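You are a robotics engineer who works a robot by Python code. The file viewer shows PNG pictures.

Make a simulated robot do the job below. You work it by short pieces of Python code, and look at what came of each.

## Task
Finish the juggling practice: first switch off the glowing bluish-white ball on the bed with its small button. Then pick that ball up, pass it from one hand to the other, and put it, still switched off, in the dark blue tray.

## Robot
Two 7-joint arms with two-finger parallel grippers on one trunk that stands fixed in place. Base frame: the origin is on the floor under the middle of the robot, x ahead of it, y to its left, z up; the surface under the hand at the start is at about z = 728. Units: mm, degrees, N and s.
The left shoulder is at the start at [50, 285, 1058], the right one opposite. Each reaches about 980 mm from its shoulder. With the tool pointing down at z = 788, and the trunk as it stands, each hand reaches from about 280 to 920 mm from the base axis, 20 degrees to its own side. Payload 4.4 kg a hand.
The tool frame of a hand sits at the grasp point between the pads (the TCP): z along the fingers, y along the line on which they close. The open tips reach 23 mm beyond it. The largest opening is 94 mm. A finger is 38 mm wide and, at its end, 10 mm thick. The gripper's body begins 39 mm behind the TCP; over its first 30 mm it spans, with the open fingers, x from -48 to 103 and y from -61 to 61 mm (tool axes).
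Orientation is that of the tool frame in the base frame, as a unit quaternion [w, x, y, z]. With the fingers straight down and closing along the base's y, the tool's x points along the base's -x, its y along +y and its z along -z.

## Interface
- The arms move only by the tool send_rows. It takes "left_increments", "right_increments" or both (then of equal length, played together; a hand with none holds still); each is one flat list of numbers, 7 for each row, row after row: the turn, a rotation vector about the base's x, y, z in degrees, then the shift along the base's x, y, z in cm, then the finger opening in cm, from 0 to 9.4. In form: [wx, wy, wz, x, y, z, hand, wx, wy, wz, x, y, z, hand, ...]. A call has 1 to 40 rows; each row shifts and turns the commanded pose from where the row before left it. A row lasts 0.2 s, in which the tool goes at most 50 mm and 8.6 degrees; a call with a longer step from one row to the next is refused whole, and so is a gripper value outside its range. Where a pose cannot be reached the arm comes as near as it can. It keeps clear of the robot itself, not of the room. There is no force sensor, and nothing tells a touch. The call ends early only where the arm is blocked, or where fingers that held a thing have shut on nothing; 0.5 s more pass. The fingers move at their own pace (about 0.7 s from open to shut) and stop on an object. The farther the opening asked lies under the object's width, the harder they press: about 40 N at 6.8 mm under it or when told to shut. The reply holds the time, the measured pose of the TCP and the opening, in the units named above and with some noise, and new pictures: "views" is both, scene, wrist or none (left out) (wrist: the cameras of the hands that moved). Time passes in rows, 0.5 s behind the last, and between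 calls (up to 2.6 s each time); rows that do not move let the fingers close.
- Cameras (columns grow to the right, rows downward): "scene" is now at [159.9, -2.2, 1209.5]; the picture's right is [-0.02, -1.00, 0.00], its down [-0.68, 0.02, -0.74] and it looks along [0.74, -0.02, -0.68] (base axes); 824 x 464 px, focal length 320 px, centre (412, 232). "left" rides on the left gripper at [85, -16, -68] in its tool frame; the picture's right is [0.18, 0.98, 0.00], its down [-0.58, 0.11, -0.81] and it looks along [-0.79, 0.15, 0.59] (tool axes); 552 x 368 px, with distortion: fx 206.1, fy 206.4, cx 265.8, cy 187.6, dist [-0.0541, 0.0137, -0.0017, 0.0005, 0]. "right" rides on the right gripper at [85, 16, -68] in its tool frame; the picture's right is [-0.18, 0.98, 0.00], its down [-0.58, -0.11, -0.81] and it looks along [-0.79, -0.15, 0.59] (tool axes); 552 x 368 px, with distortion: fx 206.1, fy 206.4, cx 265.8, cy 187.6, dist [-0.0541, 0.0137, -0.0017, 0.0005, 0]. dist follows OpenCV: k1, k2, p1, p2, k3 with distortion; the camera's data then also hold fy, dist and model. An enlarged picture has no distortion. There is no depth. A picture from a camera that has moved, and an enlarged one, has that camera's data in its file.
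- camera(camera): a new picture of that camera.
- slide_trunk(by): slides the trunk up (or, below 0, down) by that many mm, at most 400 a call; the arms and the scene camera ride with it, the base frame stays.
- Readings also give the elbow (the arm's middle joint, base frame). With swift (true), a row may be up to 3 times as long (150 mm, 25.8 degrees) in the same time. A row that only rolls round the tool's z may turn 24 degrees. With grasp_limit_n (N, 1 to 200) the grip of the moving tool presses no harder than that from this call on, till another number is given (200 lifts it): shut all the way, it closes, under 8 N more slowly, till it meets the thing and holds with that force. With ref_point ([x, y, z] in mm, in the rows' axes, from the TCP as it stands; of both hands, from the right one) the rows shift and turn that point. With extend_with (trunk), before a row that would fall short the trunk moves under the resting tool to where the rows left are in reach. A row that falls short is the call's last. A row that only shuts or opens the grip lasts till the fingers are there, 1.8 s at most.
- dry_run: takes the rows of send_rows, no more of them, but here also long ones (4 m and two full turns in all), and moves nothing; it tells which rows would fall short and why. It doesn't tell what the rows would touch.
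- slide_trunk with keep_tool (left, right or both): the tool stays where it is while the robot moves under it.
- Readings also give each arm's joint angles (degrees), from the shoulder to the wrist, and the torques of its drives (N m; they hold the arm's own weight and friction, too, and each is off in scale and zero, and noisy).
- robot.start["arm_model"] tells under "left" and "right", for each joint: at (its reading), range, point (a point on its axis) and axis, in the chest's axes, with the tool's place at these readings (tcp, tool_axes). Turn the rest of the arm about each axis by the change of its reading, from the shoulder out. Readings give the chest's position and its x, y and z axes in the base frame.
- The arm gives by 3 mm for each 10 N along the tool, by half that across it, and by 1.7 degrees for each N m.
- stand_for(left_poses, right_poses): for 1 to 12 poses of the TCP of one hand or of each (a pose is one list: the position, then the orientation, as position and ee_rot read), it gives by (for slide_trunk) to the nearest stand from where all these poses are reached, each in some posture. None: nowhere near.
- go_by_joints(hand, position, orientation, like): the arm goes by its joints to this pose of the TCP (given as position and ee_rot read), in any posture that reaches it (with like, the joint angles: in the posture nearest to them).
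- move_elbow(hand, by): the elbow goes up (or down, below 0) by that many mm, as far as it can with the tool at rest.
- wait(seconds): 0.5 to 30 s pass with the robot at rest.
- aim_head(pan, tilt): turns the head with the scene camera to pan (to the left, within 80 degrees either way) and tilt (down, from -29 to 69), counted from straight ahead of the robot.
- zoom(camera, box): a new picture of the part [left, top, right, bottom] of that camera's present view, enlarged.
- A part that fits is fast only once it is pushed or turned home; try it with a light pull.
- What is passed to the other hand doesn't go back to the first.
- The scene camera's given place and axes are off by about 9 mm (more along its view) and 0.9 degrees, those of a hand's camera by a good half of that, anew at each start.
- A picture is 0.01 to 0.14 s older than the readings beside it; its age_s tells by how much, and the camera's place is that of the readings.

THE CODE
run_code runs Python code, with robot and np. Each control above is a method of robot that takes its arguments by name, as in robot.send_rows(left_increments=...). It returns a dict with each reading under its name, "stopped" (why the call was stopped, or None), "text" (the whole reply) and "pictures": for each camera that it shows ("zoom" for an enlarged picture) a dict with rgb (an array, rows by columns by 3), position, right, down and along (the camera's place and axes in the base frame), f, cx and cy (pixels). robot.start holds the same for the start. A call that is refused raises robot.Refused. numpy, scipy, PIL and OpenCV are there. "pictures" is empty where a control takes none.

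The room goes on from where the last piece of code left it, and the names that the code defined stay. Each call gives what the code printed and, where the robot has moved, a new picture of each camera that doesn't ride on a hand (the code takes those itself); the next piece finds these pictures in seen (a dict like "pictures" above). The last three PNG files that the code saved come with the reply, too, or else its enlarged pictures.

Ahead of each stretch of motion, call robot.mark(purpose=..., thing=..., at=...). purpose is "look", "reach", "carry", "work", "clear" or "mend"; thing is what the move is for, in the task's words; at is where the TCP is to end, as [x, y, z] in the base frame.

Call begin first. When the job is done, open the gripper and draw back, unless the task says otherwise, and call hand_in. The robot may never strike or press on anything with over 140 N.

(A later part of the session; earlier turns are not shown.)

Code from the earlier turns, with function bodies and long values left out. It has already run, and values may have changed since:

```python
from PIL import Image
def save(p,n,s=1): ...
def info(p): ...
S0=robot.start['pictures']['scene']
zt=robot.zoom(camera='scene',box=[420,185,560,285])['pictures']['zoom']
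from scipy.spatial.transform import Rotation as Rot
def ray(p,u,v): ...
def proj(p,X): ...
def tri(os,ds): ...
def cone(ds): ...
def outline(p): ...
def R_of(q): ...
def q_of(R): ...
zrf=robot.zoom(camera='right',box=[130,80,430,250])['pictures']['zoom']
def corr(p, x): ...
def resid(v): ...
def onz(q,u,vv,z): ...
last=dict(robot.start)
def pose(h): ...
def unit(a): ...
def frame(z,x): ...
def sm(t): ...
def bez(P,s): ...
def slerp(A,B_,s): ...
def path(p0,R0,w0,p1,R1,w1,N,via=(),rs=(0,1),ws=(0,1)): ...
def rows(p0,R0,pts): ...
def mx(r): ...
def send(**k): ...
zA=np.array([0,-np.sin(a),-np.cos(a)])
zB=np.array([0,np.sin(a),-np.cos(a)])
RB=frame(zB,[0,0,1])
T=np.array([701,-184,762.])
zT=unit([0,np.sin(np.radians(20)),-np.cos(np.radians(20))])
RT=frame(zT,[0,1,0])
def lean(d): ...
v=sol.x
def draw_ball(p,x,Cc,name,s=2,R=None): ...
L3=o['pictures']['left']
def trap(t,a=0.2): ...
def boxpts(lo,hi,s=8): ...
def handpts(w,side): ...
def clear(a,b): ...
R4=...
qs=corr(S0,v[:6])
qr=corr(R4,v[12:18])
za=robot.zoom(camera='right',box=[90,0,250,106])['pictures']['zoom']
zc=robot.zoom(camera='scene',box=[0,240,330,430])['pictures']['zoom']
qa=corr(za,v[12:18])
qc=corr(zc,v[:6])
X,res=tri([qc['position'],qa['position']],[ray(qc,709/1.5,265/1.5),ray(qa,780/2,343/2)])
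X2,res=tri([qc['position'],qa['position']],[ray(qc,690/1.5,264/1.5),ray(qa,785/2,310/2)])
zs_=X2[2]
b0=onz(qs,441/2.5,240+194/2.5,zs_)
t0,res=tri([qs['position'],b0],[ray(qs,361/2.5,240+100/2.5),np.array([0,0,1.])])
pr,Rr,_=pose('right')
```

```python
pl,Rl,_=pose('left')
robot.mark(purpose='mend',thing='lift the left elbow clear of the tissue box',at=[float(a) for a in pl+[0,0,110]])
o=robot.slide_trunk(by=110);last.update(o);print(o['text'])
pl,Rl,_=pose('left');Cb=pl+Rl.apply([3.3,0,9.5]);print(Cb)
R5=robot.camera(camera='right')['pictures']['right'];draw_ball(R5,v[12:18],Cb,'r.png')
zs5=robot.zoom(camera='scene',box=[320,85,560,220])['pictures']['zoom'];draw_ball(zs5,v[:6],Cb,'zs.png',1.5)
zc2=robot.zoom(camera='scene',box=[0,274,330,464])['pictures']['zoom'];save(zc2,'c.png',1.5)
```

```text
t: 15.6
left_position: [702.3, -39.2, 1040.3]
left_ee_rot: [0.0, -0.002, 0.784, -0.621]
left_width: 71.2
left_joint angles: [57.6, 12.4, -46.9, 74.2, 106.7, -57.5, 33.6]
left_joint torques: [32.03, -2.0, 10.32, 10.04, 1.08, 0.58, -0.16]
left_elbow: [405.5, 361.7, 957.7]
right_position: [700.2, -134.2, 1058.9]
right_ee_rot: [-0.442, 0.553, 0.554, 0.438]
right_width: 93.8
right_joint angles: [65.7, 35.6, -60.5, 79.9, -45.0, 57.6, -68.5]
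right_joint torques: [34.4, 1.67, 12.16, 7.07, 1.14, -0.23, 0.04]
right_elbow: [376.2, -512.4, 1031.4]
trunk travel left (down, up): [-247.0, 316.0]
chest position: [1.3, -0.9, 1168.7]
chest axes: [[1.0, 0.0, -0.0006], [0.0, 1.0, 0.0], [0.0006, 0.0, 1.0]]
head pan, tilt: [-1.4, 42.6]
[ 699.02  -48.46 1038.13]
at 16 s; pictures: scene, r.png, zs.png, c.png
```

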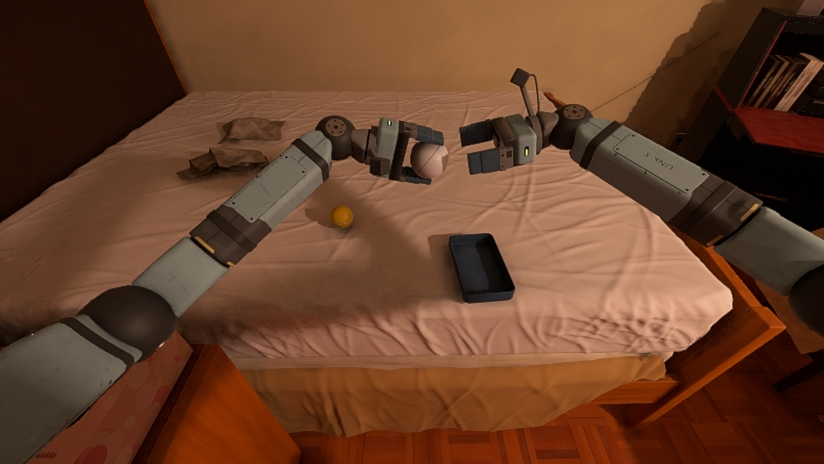

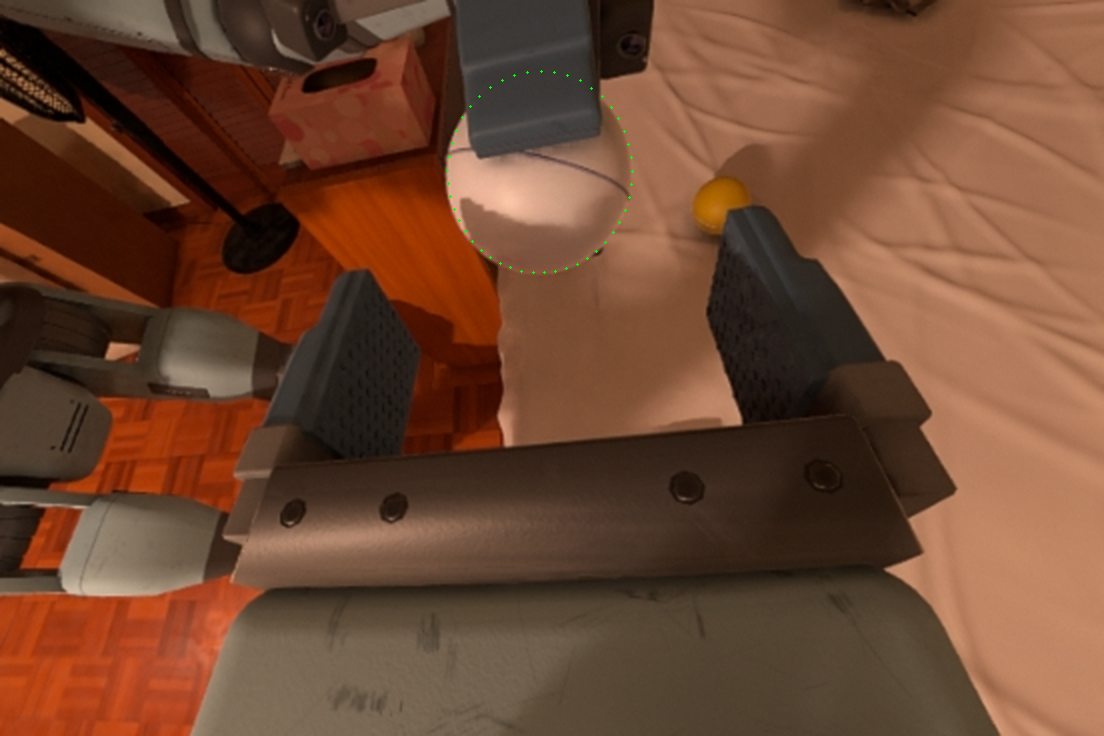

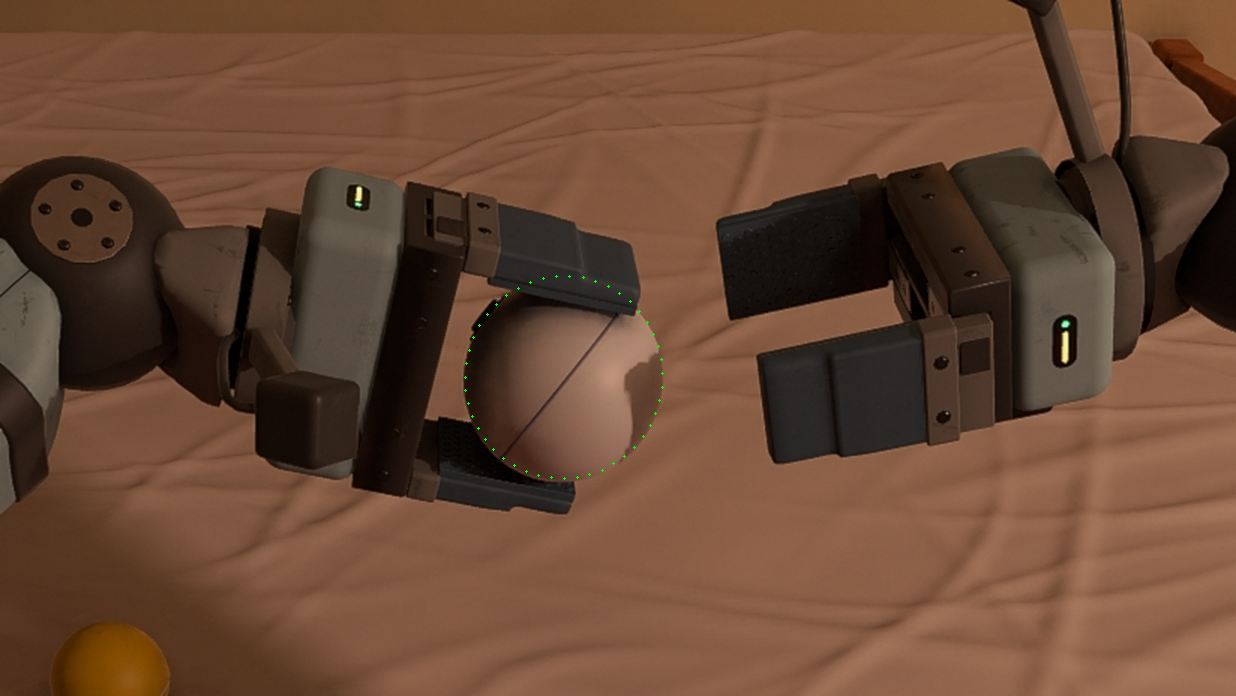

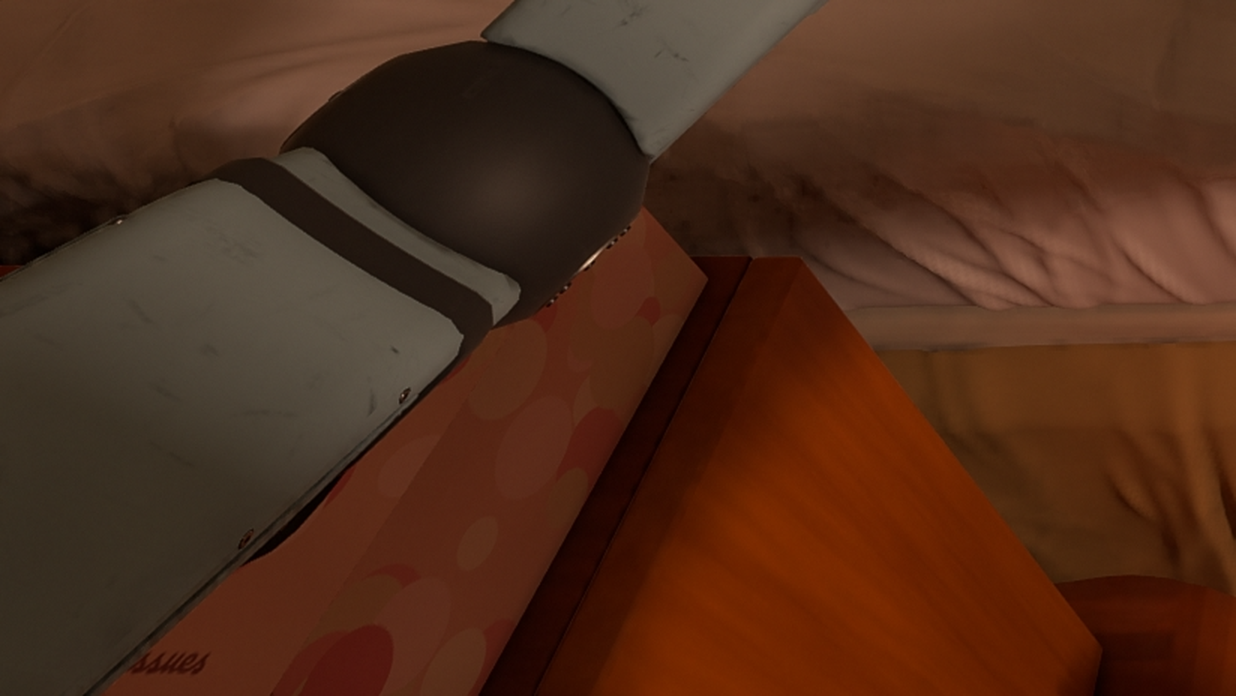

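```python
pr,Rr,_=pose('right');Cb=np.array([698.6,-48.8,1038.2]);PB=Cb-10*zB
pts=path(pr,Rr,94,PB,RB,94,7)+[(PB,RB,94),(PB,RB,0)]
r=rows(pr,Rr,pts);d=robot.dry_run(right_increments=r);print(d['text'])
if 'every row' in d['text']:
    robot.mark(purpose='reach',thing='bluish-white ball in the left hand',at=[float(a) for a in PB])
    o=send(right_increments=r,views='wrist',grasp_limit_n=20)
    pr,Rr,_=pose('right');Cb=pr+Rr.apply([0,0,10]);print(Cb)
    R6=o['pictures']['right'];draw_ball(R6,v[12:18],Cb,'r.png')
    zs6=robot.zoom(camera='scene',box=[340,105,520,205])['pictures']['zoom'];draw_ball(zs6,v[:6],Cb,'zs.png',1.5)
    save(robot.camera(camera='left')['pictures']['left'],'l.png',2)
```

```text
every row is in reach
t: 18.7
left_position: [701.8, -39.8, 1041.8]
left_ee_rot: [0.0, -0.002, 0.784, -0.621]
left_width: 71.2
left_joint angles: [57.6, 12.4, -46.9, 74.1, 106.7, -57.5, 33.7]
left_joint torques: [32.07, -2.16, 11.05, 10.09, 1.0, 0.69, -0.18]
left_elbow: [406.2, 361.3, 957.8]
right_position: [699.0, -58.3, 1043.5]
right_ee_rot: [-0.437, 0.553, 0.554, 0.442]
right_width: 71.0
right_joint angles: [65.7, 29.2, -63.0, 79.4, -49.1, 51.4, -66.6]
right_joint torques: [34.68, 0.46, 11.74, 6.78, 0.85, -0.5, 0.01]
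right_elbow: [396.3, -473.5, 1021.9]
right joints allow a turn about the tool's z of: [300.0, -110.0]
trunk travel left (down, up): [-247.0, 316.0]
chest position: [0.8, -0.9, 1168.7]
chest axes: [[1.0, 0.0, -0.0001], [0.0, 1.0, 0.0], [0.0001, 0.0, 1.0]]
head pan, tilt: [-1.4, 42.6]
[ 699.05  -48.56 1041.23]
at 19 s; pictures: scene, r.png, zs.png, l.png
```

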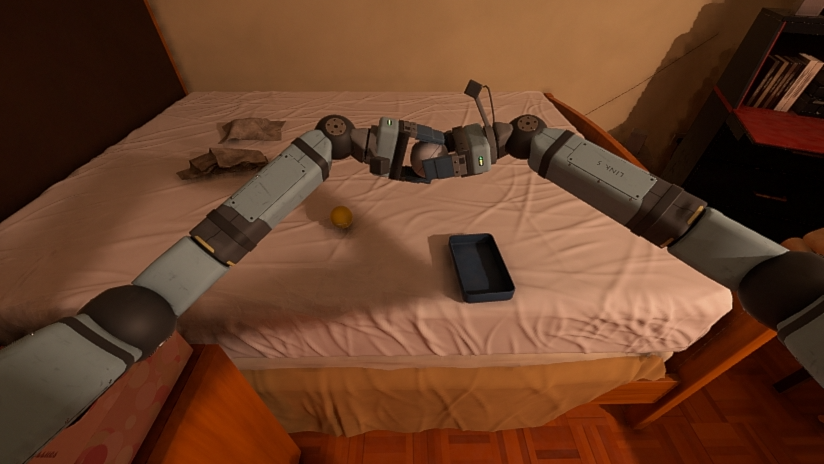

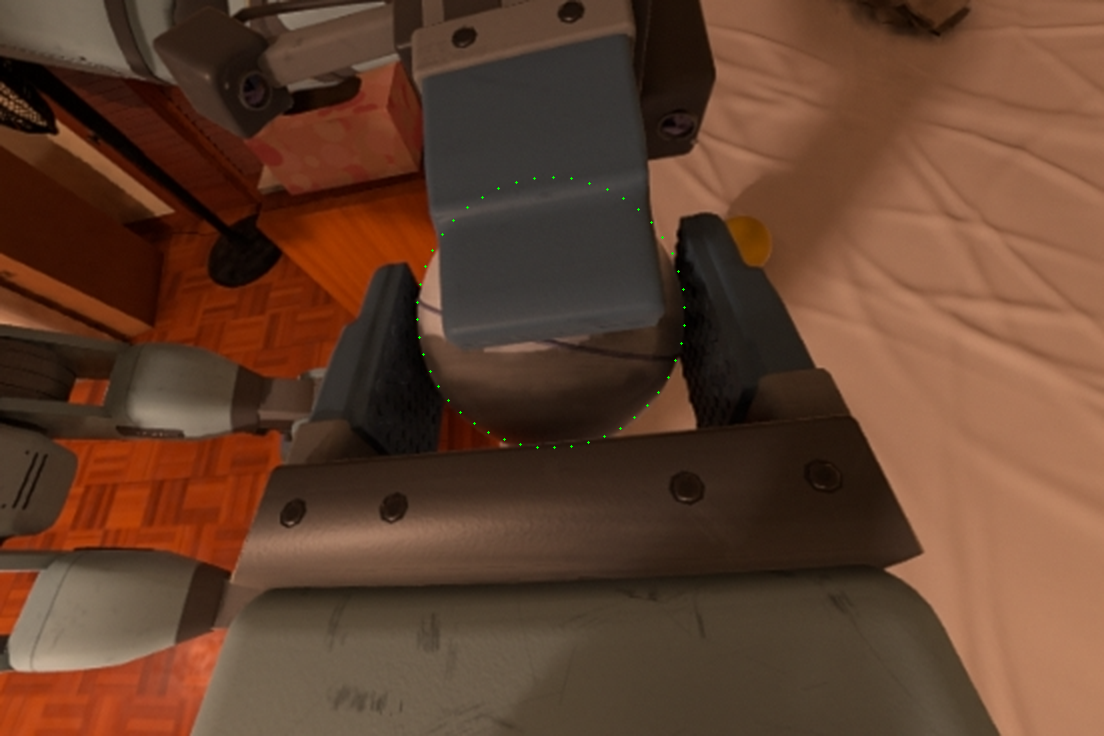

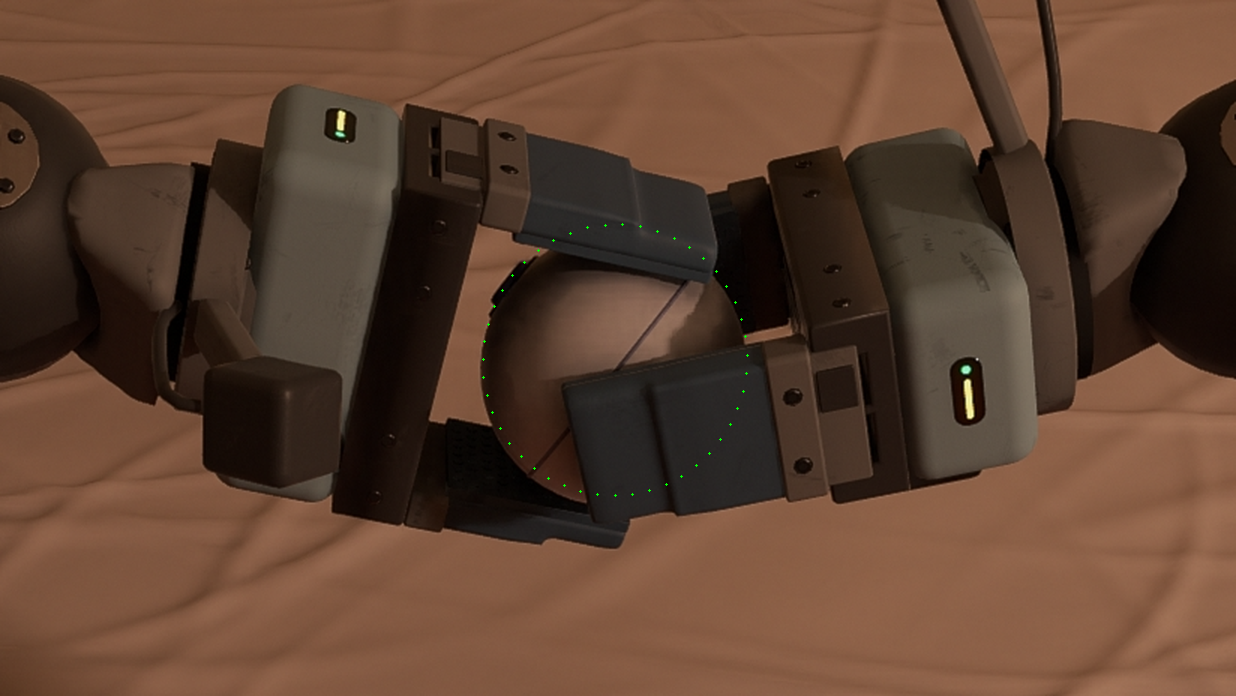

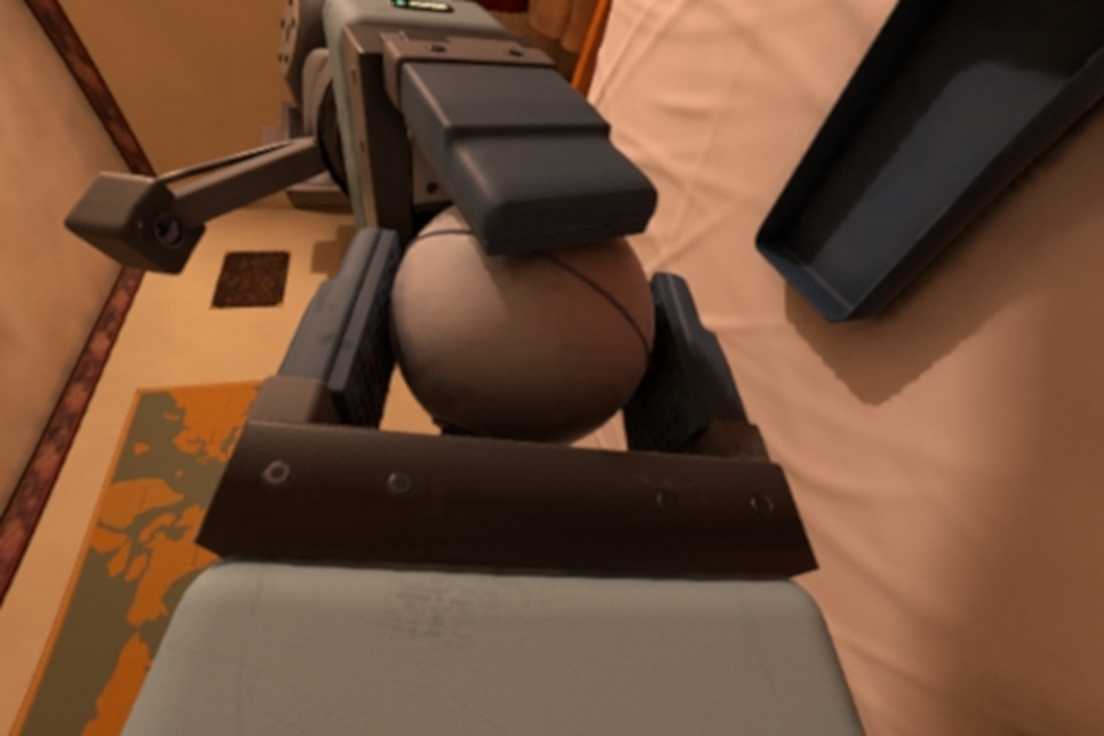

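```python
pl,Rl,_=pose('left');Pe=pl-120*zA+[0,0,30]
pts=[(pl,Rl,92)]+path(pl,Rl,92,Pe,Rl,92,8,via=[pl-60*zA,pl-100*zA])
r=rows(pl,Rl,pts);d=robot.dry_run(left_increments=r);print(d['text'],mx(r))
if 'every row' in d['text']:
    robot.mark(purpose='clear',thing='bluish-white ball, now in the right hand',at=[float(a) for a in Pe])
    o=send(left_increments=r,views='wrist');L7=o['pictures']['left']
    pr,Rr,_=pose('right');Cb=pr+Rr.apply([0,0,11]);print(Cb)
    draw_ball(L7,v[6:12],Cb,'l.png')
    zr7=robot.zoom(camera='right',box=[160,75,400,235])['pictures']['zoom'];draw_ball(zr7,v[12:18],Cb,'r.png')
    zt2=robot.zoom(camera='scene',box=[412,226,552,310])['pictures']['zoom']
    Image.fromarray((255*(zt2['rgb']/255.)**0.55).astype(np.uint8)).resize((1236,696),Image.LANCZOS).save('zt2.png')
```

```text
every row is in reach (np.float64(0.0), np.float64(24.833733268640437))
t: 21.3
left_position: [703.3, 77.1, 1099.5]
left_ee_rot: [0.0, -0.002, 0.784, -0.621]
left_width: 92.3
left_joint angles: [59.1, 23.0, -41.3, 79.8, 112.6, -65.2, 35.9]
left_joint torques: [30.36, 1.22, 10.03, 7.44, 0.74, 0.52, -0.11]
left_elbow: [393.5, 438.5, 980.0]
right_position: [699.2, -58.1, 1043.2]
right_ee_rot: [-0.436, 0.554, 0.555, 0.441]
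right_width: 71.0
right_joint angles: [65.7, 29.2, -63.0, 79.4, -49.1, 51.4, -66.6]
right_joint torques: [35.49, -0.04, 12.8, 7.07, 1.21, -0.44, -0.02]
right_elbow: [396.3, -473.5, 1021.9]
left joints allow a turn about the tool's z of: [210.0, -160.0]
trunk travel left (down, up): [-247.0, 316.0]
chest position: [0.9, -0.8, 1168.2]
chest axes: [[1.0, 0.0, -0.0002], [0.0, 1.0, -0.0001], [0.0002, 0.0001, 1.0]]
head pan, tilt: [-1.4, 42.6]
[ 699.25  -47.4  1040.66]
at 21 s; pictures: scene, l.png, r.png, zt2.png
```

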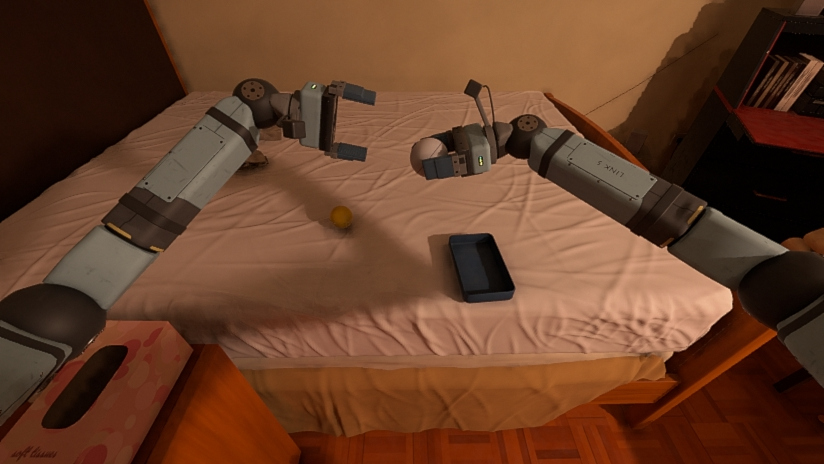

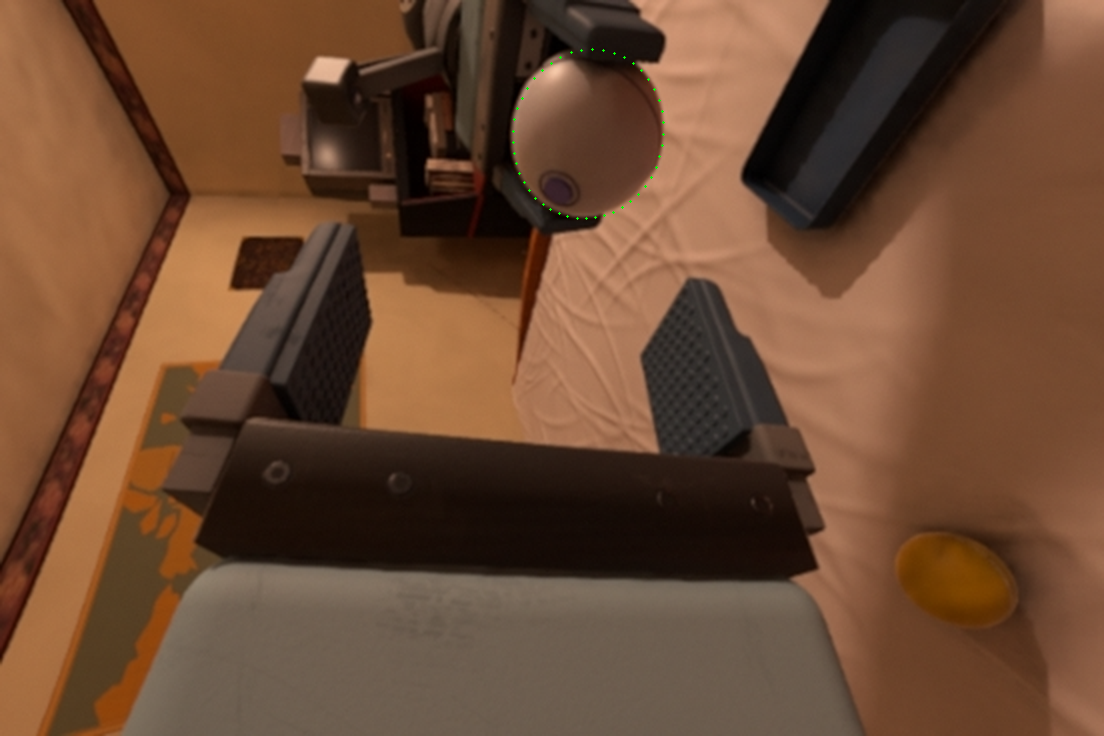

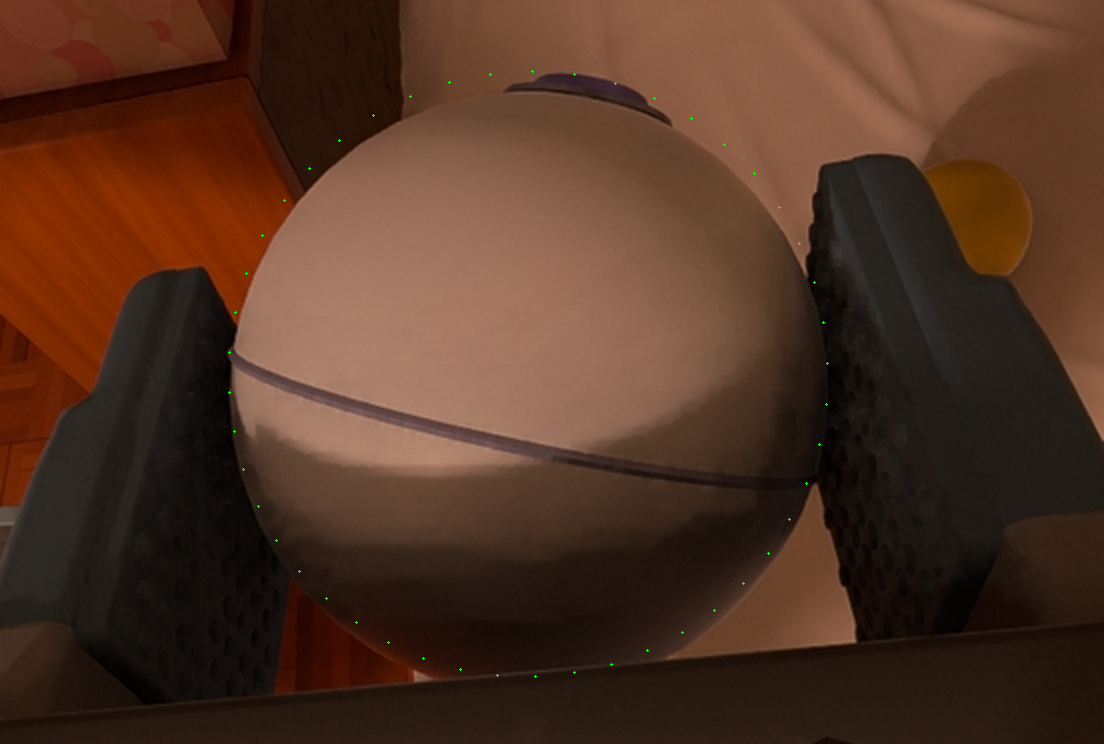

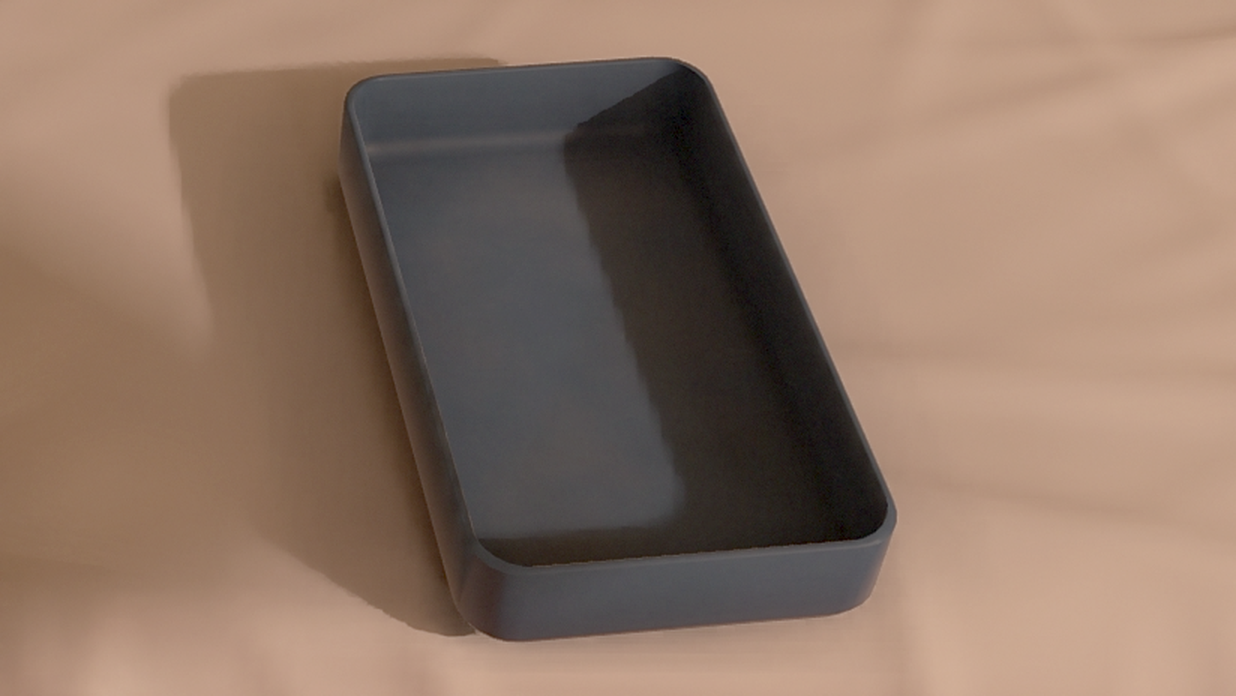

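```python
q2=corr(zt2,v[:6]);q1=corr(zt,v[:6]);qr=corr(zrf,v[12:18]);ql=corr(L3,v[6:12])
print(tri([q1['position'],q2['position'],qr['position'],ql['position']],[ray(q1,243,82),ray(q2,354/1.5,84/1.5),ray(qr,858/2,122/2),ray(ql,82/2,231/2)]))
print(tri([q1['position'],q2['position'],qr['position']],[ray(q1,452,71),ray(q2,694/1.5,64/1.5),ray(qr,613/2,178/2)]))
cs=np.array([onz(q2,a/1.5,b/1.5,757.5) for a,b in [(354,84),(694,64),(891,532),(485,561)]]);print(cs,cs.mean(0))
top=onz(q2,690/1.5,557/1.5,757.5)
for hh in (30,34,38,42): print(hh,proj(q2,top-[0,0,hh])*1.5)
top=onz(q2,470/1.5,73/1.5,757.5)
for hh in (26,30,34,38): print('in',hh,proj(q2,top-[0,0,hh])*1.5)
S1=corr(seen['scene'],v[:6])
print('footboard post',tri([qs['position'],S1['position']],[ray(qs,808,288),ray(S1,768,321)]))
print('chair',tri([qs['position'],S1['position']],[ray(qs,772,248),ray(S1,752,277)]))
print('box now',onz(S1,193,351,735.6),onz(S1,167,321,836.5))
```

```text
(array([ 792.35, -120.83,  757.51]), [array([-0.1,  0.2, -0.2]), array([-0.2, -1. , -0. ]), array([-0.3,  0.5,  0. ]), array([0.5, 0.3, 0.1])])
(array([ 800.6 , -233.1 ,  757.09]), [array([0.3, 0.5, 0.2]), array([ 0.1, -0. ,  0.1]), array([-0.4, -0.5, -0.3])])
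[[ 792.17 -121.81  757.5 ]
 [ 800.37 -233.    757.5 ]
 [ 610.86 -247.15  757.5 ]
 [ 602.87 -135.87  757.5 ]] [ 701.56 -184.46  757.5 ]
30 [[671.07 624.76]]
34 [[668.66 633.52]]
38 [[666.26 642.21]]
42 [[663.88 650.83]]
in 26 [[460.53 131.77]]
in 30 [[459.14 140.61]]
in 34 [[457.77 149.39]]
in 38 [[456.4  158.12]]
footboard post (array([ 543.02, -788.39,  728.59]), [array([ 1.4,  0.7, -0. ]), array([-1.4, -0.7,  0. ])])
chair (array([  774.02, -1026.8 ,   604.27]), [array([ 6.8,  4.9, -1.3]), array([-6.8, -4.9,  1.3])])
box now [489.48 414.06 735.6 ] [491.56 415.59 836.5 ]
at 21 s; pictures: none, as the robot has not moved
```

```python
bB=np.array([-1.5,0,10.]);T=np.array([701.5,-184.5,762.])
yaw=Rot.from_euler('z',4.3,degrees=True);a=np.radians(28)
zT=yaw.apply([0,np.sin(a),-np.cos(a)]);RT=frame(zT,yaw.apply([0,1,0]));PT=T-RT.apply(bB)
pr,Rr,_=pose('right');P1=PT+[0,0,18]
pts=path(pr,Rr,0,P1,RT,0,15,via=[pr+[0,-70,-20],PT+[0,0,150]],rs=(0,0.85))
r=rows(pr,Rr,pts);d=robot.dry_run(right_increments=r);print(d['text'],mx(r),P1)
if 'every row' in d['text']:
    robot.mark(purpose='carry',thing='bluish-white ball, into the dark blue tray',at=[float(a) for a in PT])
    o=send(right_increments=r,views='wrist');R8=o['pictures']['right']
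    pr,Rr,_=pose('right');Cb=pr+Rr.apply(bB);print(Cb)
    draw_ball(R8,v[12:18],Cb,'r.png')
    zt3=robot.zoom(camera='scene',box=[402,206,572,310])['pictures']['zoom'];draw_ball(zt3,v[:6],Cb,'zs.png',1.5)
```

```text
every row is in reach (np.float64(5.733712853026444), np.float64(31.51171149079503)) [ 701.75 -187.86  789.53]
t: 24.7
left_position: [703.4, 76.8, 1099.3]
left_ee_rot: [0.0, -0.002, 0.784, -0.621]
left_width: 92.3
left_joint angles: [59.1, 23.0, -41.3, 79.8, 112.6, -65.2, 35.8]
left_joint torques: [30.69, 0.8, 9.76, 7.63, 0.75, 0.62, -0.12]
left_elbow: [393.5, 438.5, 980.0]
right_position: [701.3, -187.0, 789.6]
right_ee_rot: [-0.18, 0.661, 0.71, 0.164]
right_width: 71.0
right_joint angles: [68.9, 31.7, -87.5, 68.9, -77.4, 61.7, -65.5]
right_joint torques: [35.98, 0.48, 11.5, 4.82, 0.66, -0.28, 0.04]
right_elbow: [390.8, -486.4, 1036.3]
right joints allow a turn about the tool's z of: [260.0, -100.0]
trunk travel left (down, up): [-247.0, 316.0]
chest position: [0.0, -1.0, 1166.9]
chest axes: [[1.0, 0.0, -0.0001], [0.0, 1.0, 0.0001], [0.0001, -0.0001, 1.0]]
head pan, tilt: [-1.4, 42.6]
[ 701.   -183.61  780.08]
at 25 s; pictures: scene, r.png, zs.png
```

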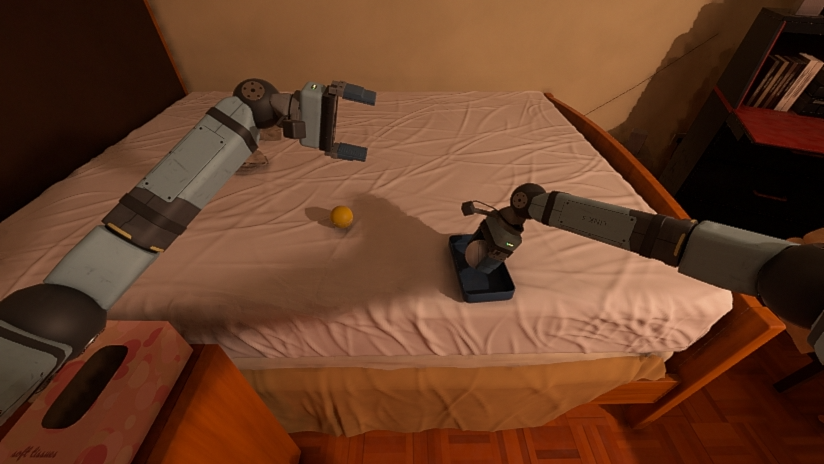

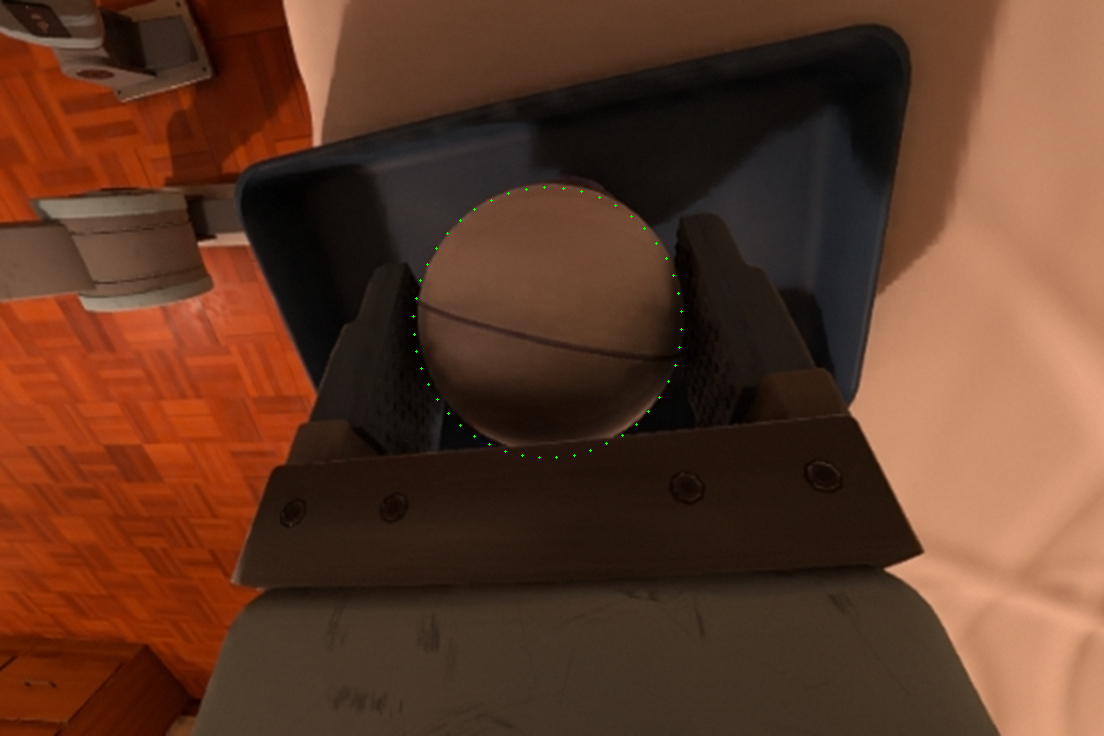

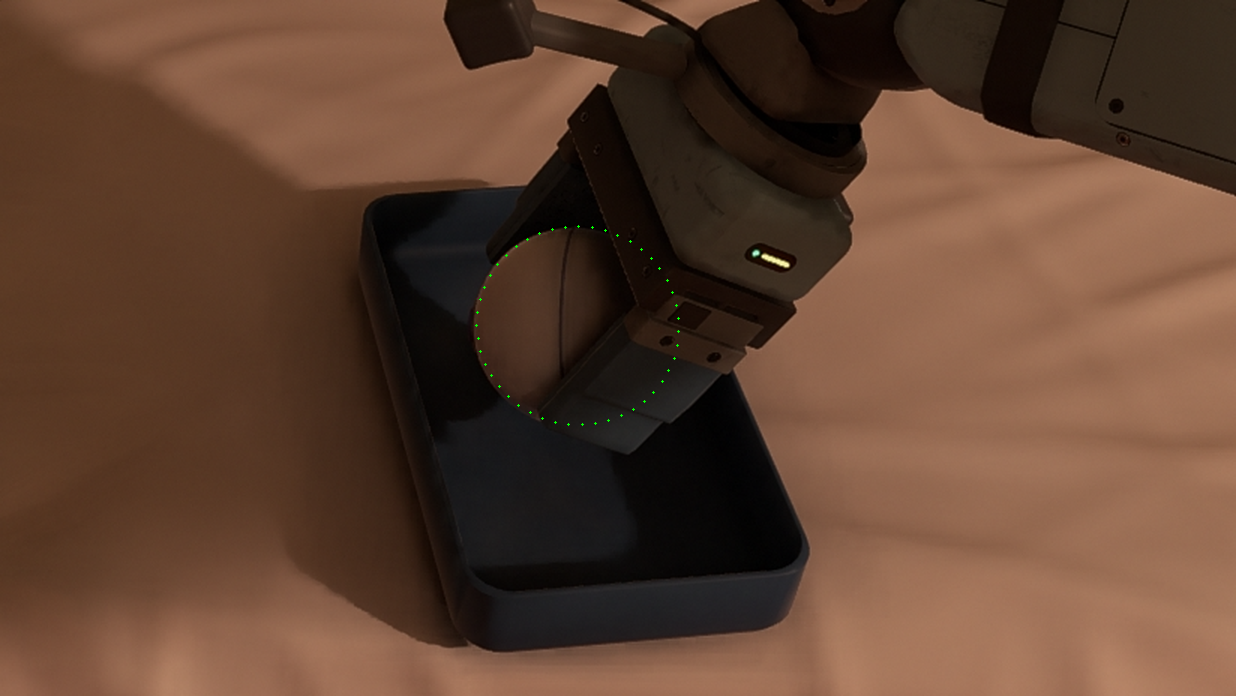

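```python
pr,Rr,_=pose('right')
pts=[(pr-[0,0,s],Rr,0) for s in (5,11,15,17.5,19)]
o=send(right_increments=rows(pr,Rr,pts),views='wrist');R9=o['pictures']['right']
pr,Rr,_=pose('right');Cb=pr+Rr.apply(bB);print(Cb)
draw_ball(R9,v[12:18],Cb,'r.png')
zt3=robot.zoom(camera='scene',box=[402,206,572,310])['pictures']['zoom'];draw_ball(zt3,v[:6],Cb,'zs.png',1.5)
```

```text
t: 25.9
left_position: [702.7, 77.3, 1099.3]
left_ee_rot: [0.001, -0.001, 0.784, -0.621]
left_width: 92.3
left_joint angles: [59.0, 23.0, -41.3, 79.8, 112.6, -65.2, 35.8]
left_joint torques: [29.18, 1.38, 10.23, 8.48, 0.68, 0.6, -0.22]
left_elbow: [393.5, 438.5, 980.0]
right_position: [700.3, -187.4, 771.9]
right_ee_rot: [-0.18, 0.66, 0.71, 0.165]
right_width: 71.0
right_joint angles: [67.5, 30.9, -87.5, 67.1, -77.4, 60.8, -67.0]
right_joint torques: [31.44, 0.5, 9.5, 3.31, 0.21, -0.23, -0.04]
right_elbow: [394.1, -482.8, 1023.3]
right joints allow a turn about the tool's z of: [260.0, -100.0]
trunk travel left (down, up): [-247.0, 316.0]
chest position: [-0.1, -0.8, 1168.5]
chest axes: [[1.0, 0.0, 0.0009], [0.0, 1.0, -0.0002], [-0.0009, 0.0002, 1.0]]
head pan, tilt: [-1.4, 42.6]
[ 700.02 -184.    762.38]
at 26 s; pictures: scene, r.png, zs.png
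```

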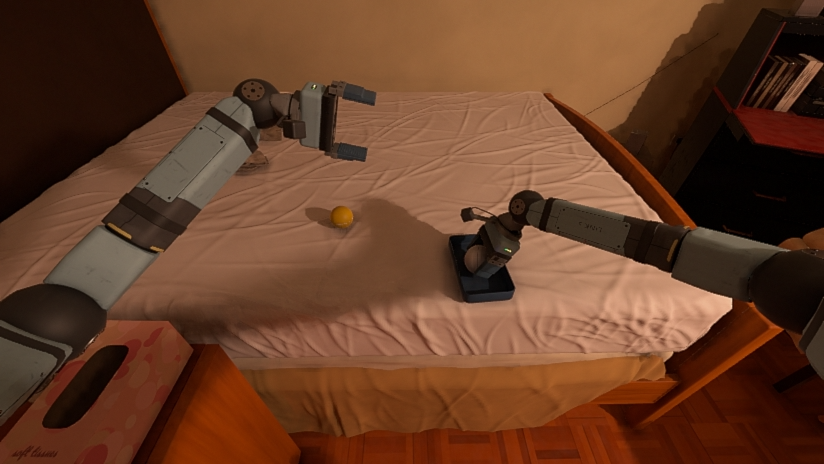

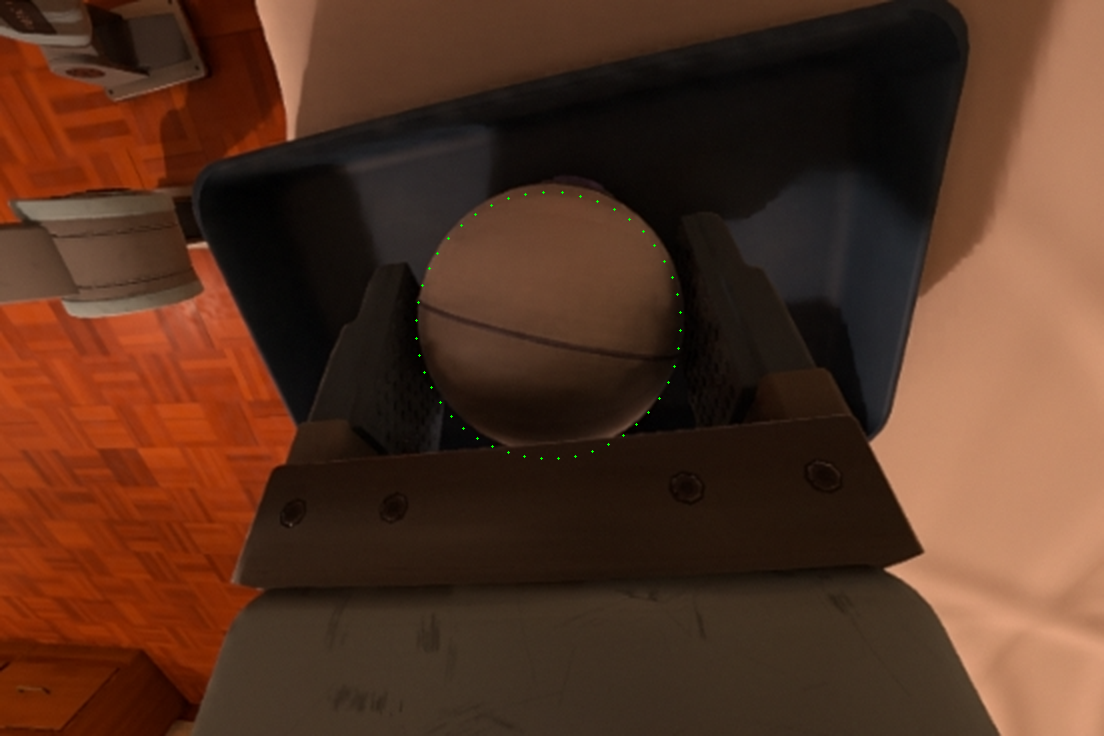

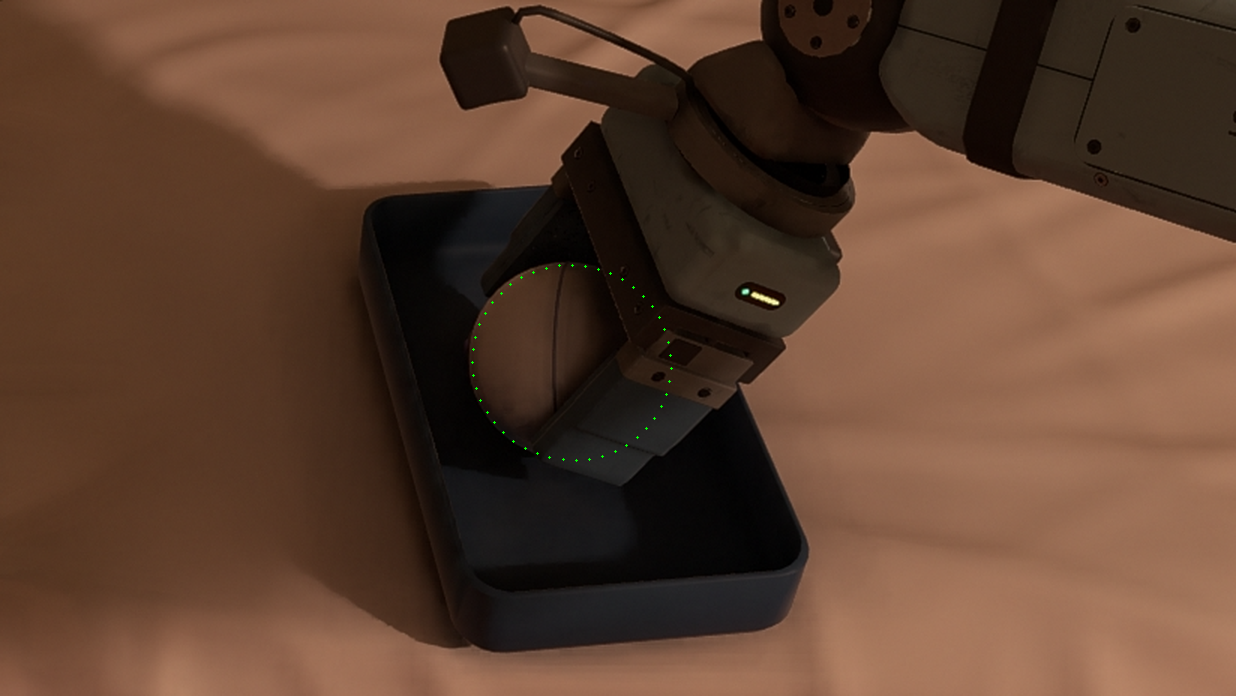

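```python
pr,Rr,_=pose('right');Pe=pr+[0,-60,160]
pts=[(pr,Rr,94)]+path(pr,Rr,94,Pe,Rr,94,8,via=[pr+[0,-10,80]])
r=rows(pr,Rr,pts);print(mx(r))
robot.mark(purpose='clear',thing='bluish-white ball in the dark blue tray',at=[float(a) for a in Pe])
o=send(right_increments=r,views='wrist');save(o['pictures']['right'],'r.png',2)
zt4=robot.zoom(camera='scene',box=[310,180,550,315])['pictures']['zoom'];draw_ball(zt4,v[:6],v[22:25],'zs.png',1.5,R=v[25])
```

```text
(np.float64(0.0), np.float64(31.870934102018218))
t: 28.4
left_position: [703.3, 77.3, 1099.8]
left_ee_rot: [0.0, -0.002, 0.784, -0.621]
left_width: 92.3
left_joint angles: [59.1, 22.9, -41.3, 79.7, 112.6, -65.2, 35.8]
left_joint torques: [31.06, 1.7, 9.64, 7.6, 0.77, 0.58, -0.15]
left_elbow: [393.5, 438.5, 980.0]
right_position: [701.5, -248.4, 927.0]
right_ee_rot: [-0.181, 0.66, 0.71, 0.164]
right_width: 94.2
right_joint angles: [78.2, 40.8, -84.5, 77.2, -73.0, 71.9, -63.0]
right_joint torques: [33.89, 0.0, 12.05, 3.54, 0.69, -0.15, -0.03]
right_elbow: [374.0, -545.7, 1102.5]
right joints allow a turn about the tool's z of: [260.0, -110.0]
trunk travel left (down, up): [-247.0, 316.0]
chest position: [-0.2, 0.2, 1168.3]
chest axes: [[1.0, 0.0, 0.0], [0.0, 1.0, 0.0], [0.0, 0.0, 1.0]]
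head pan, tilt: [-1.4, 42.6]
at 28 s; pictures: scene, r.png, zs.png
```

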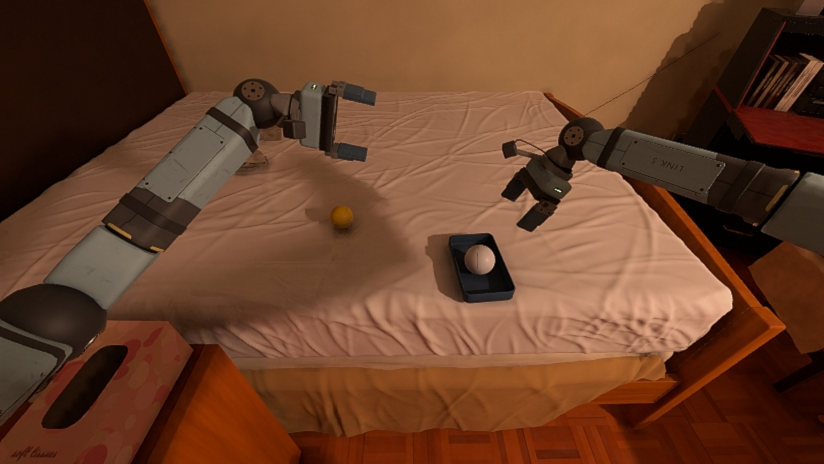

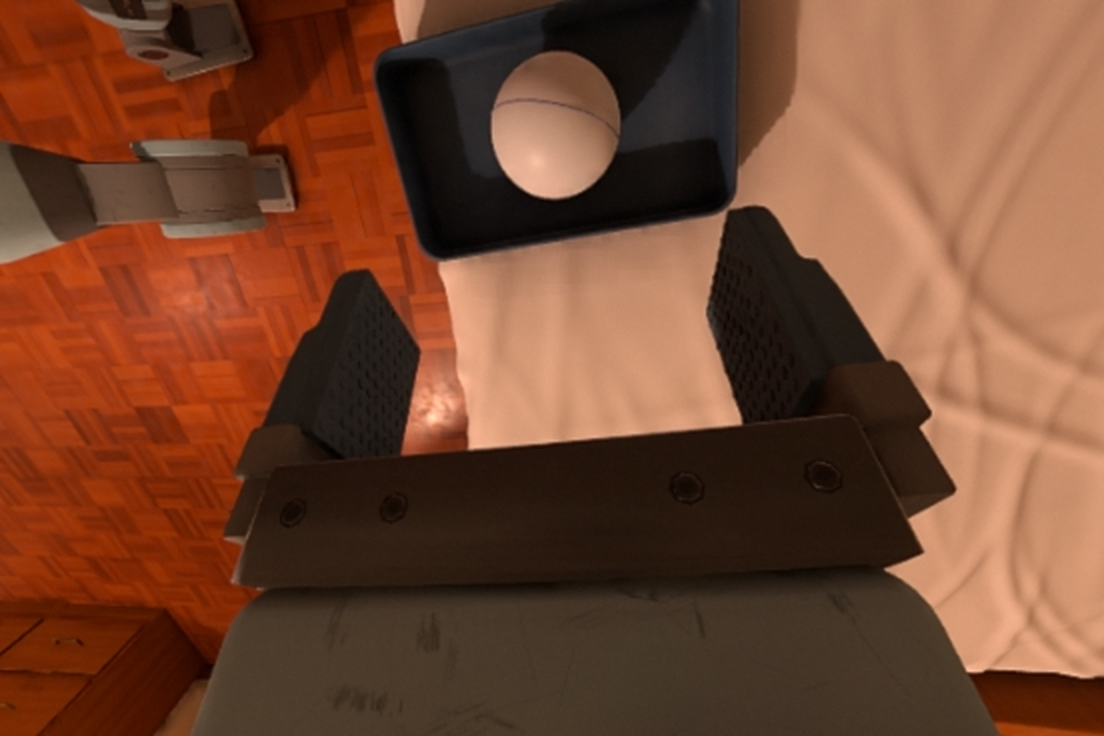

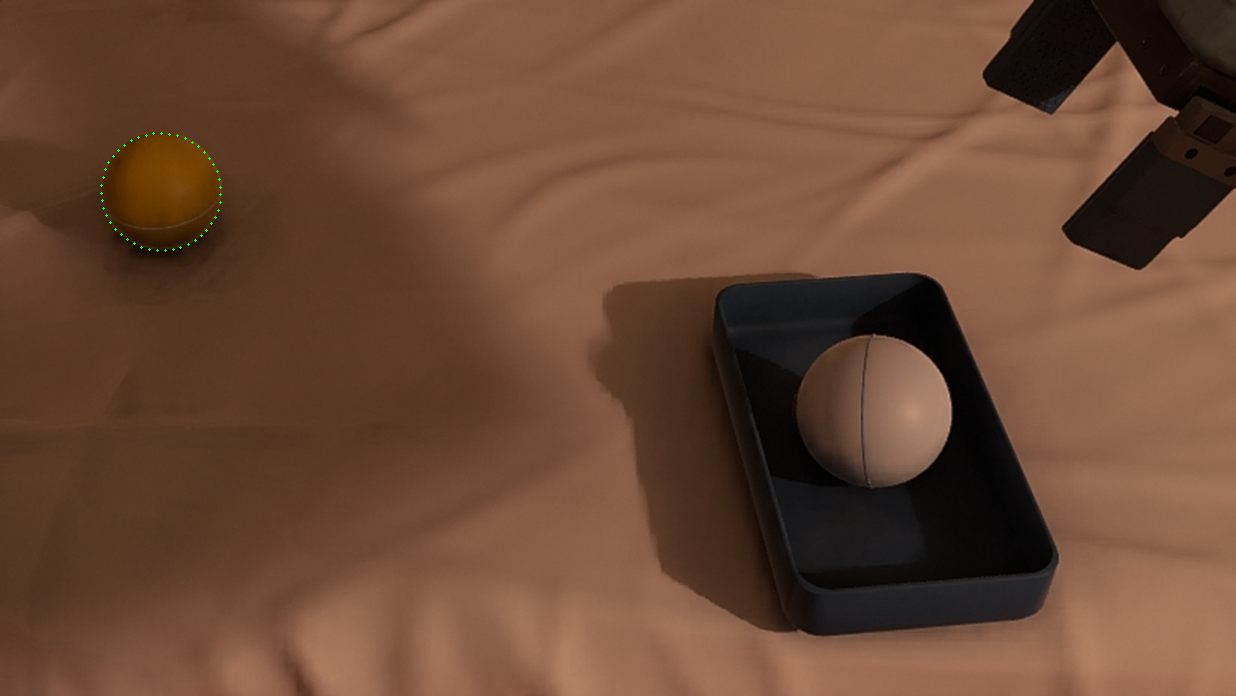

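Request:
hand_in()

```text
Handed in.
```

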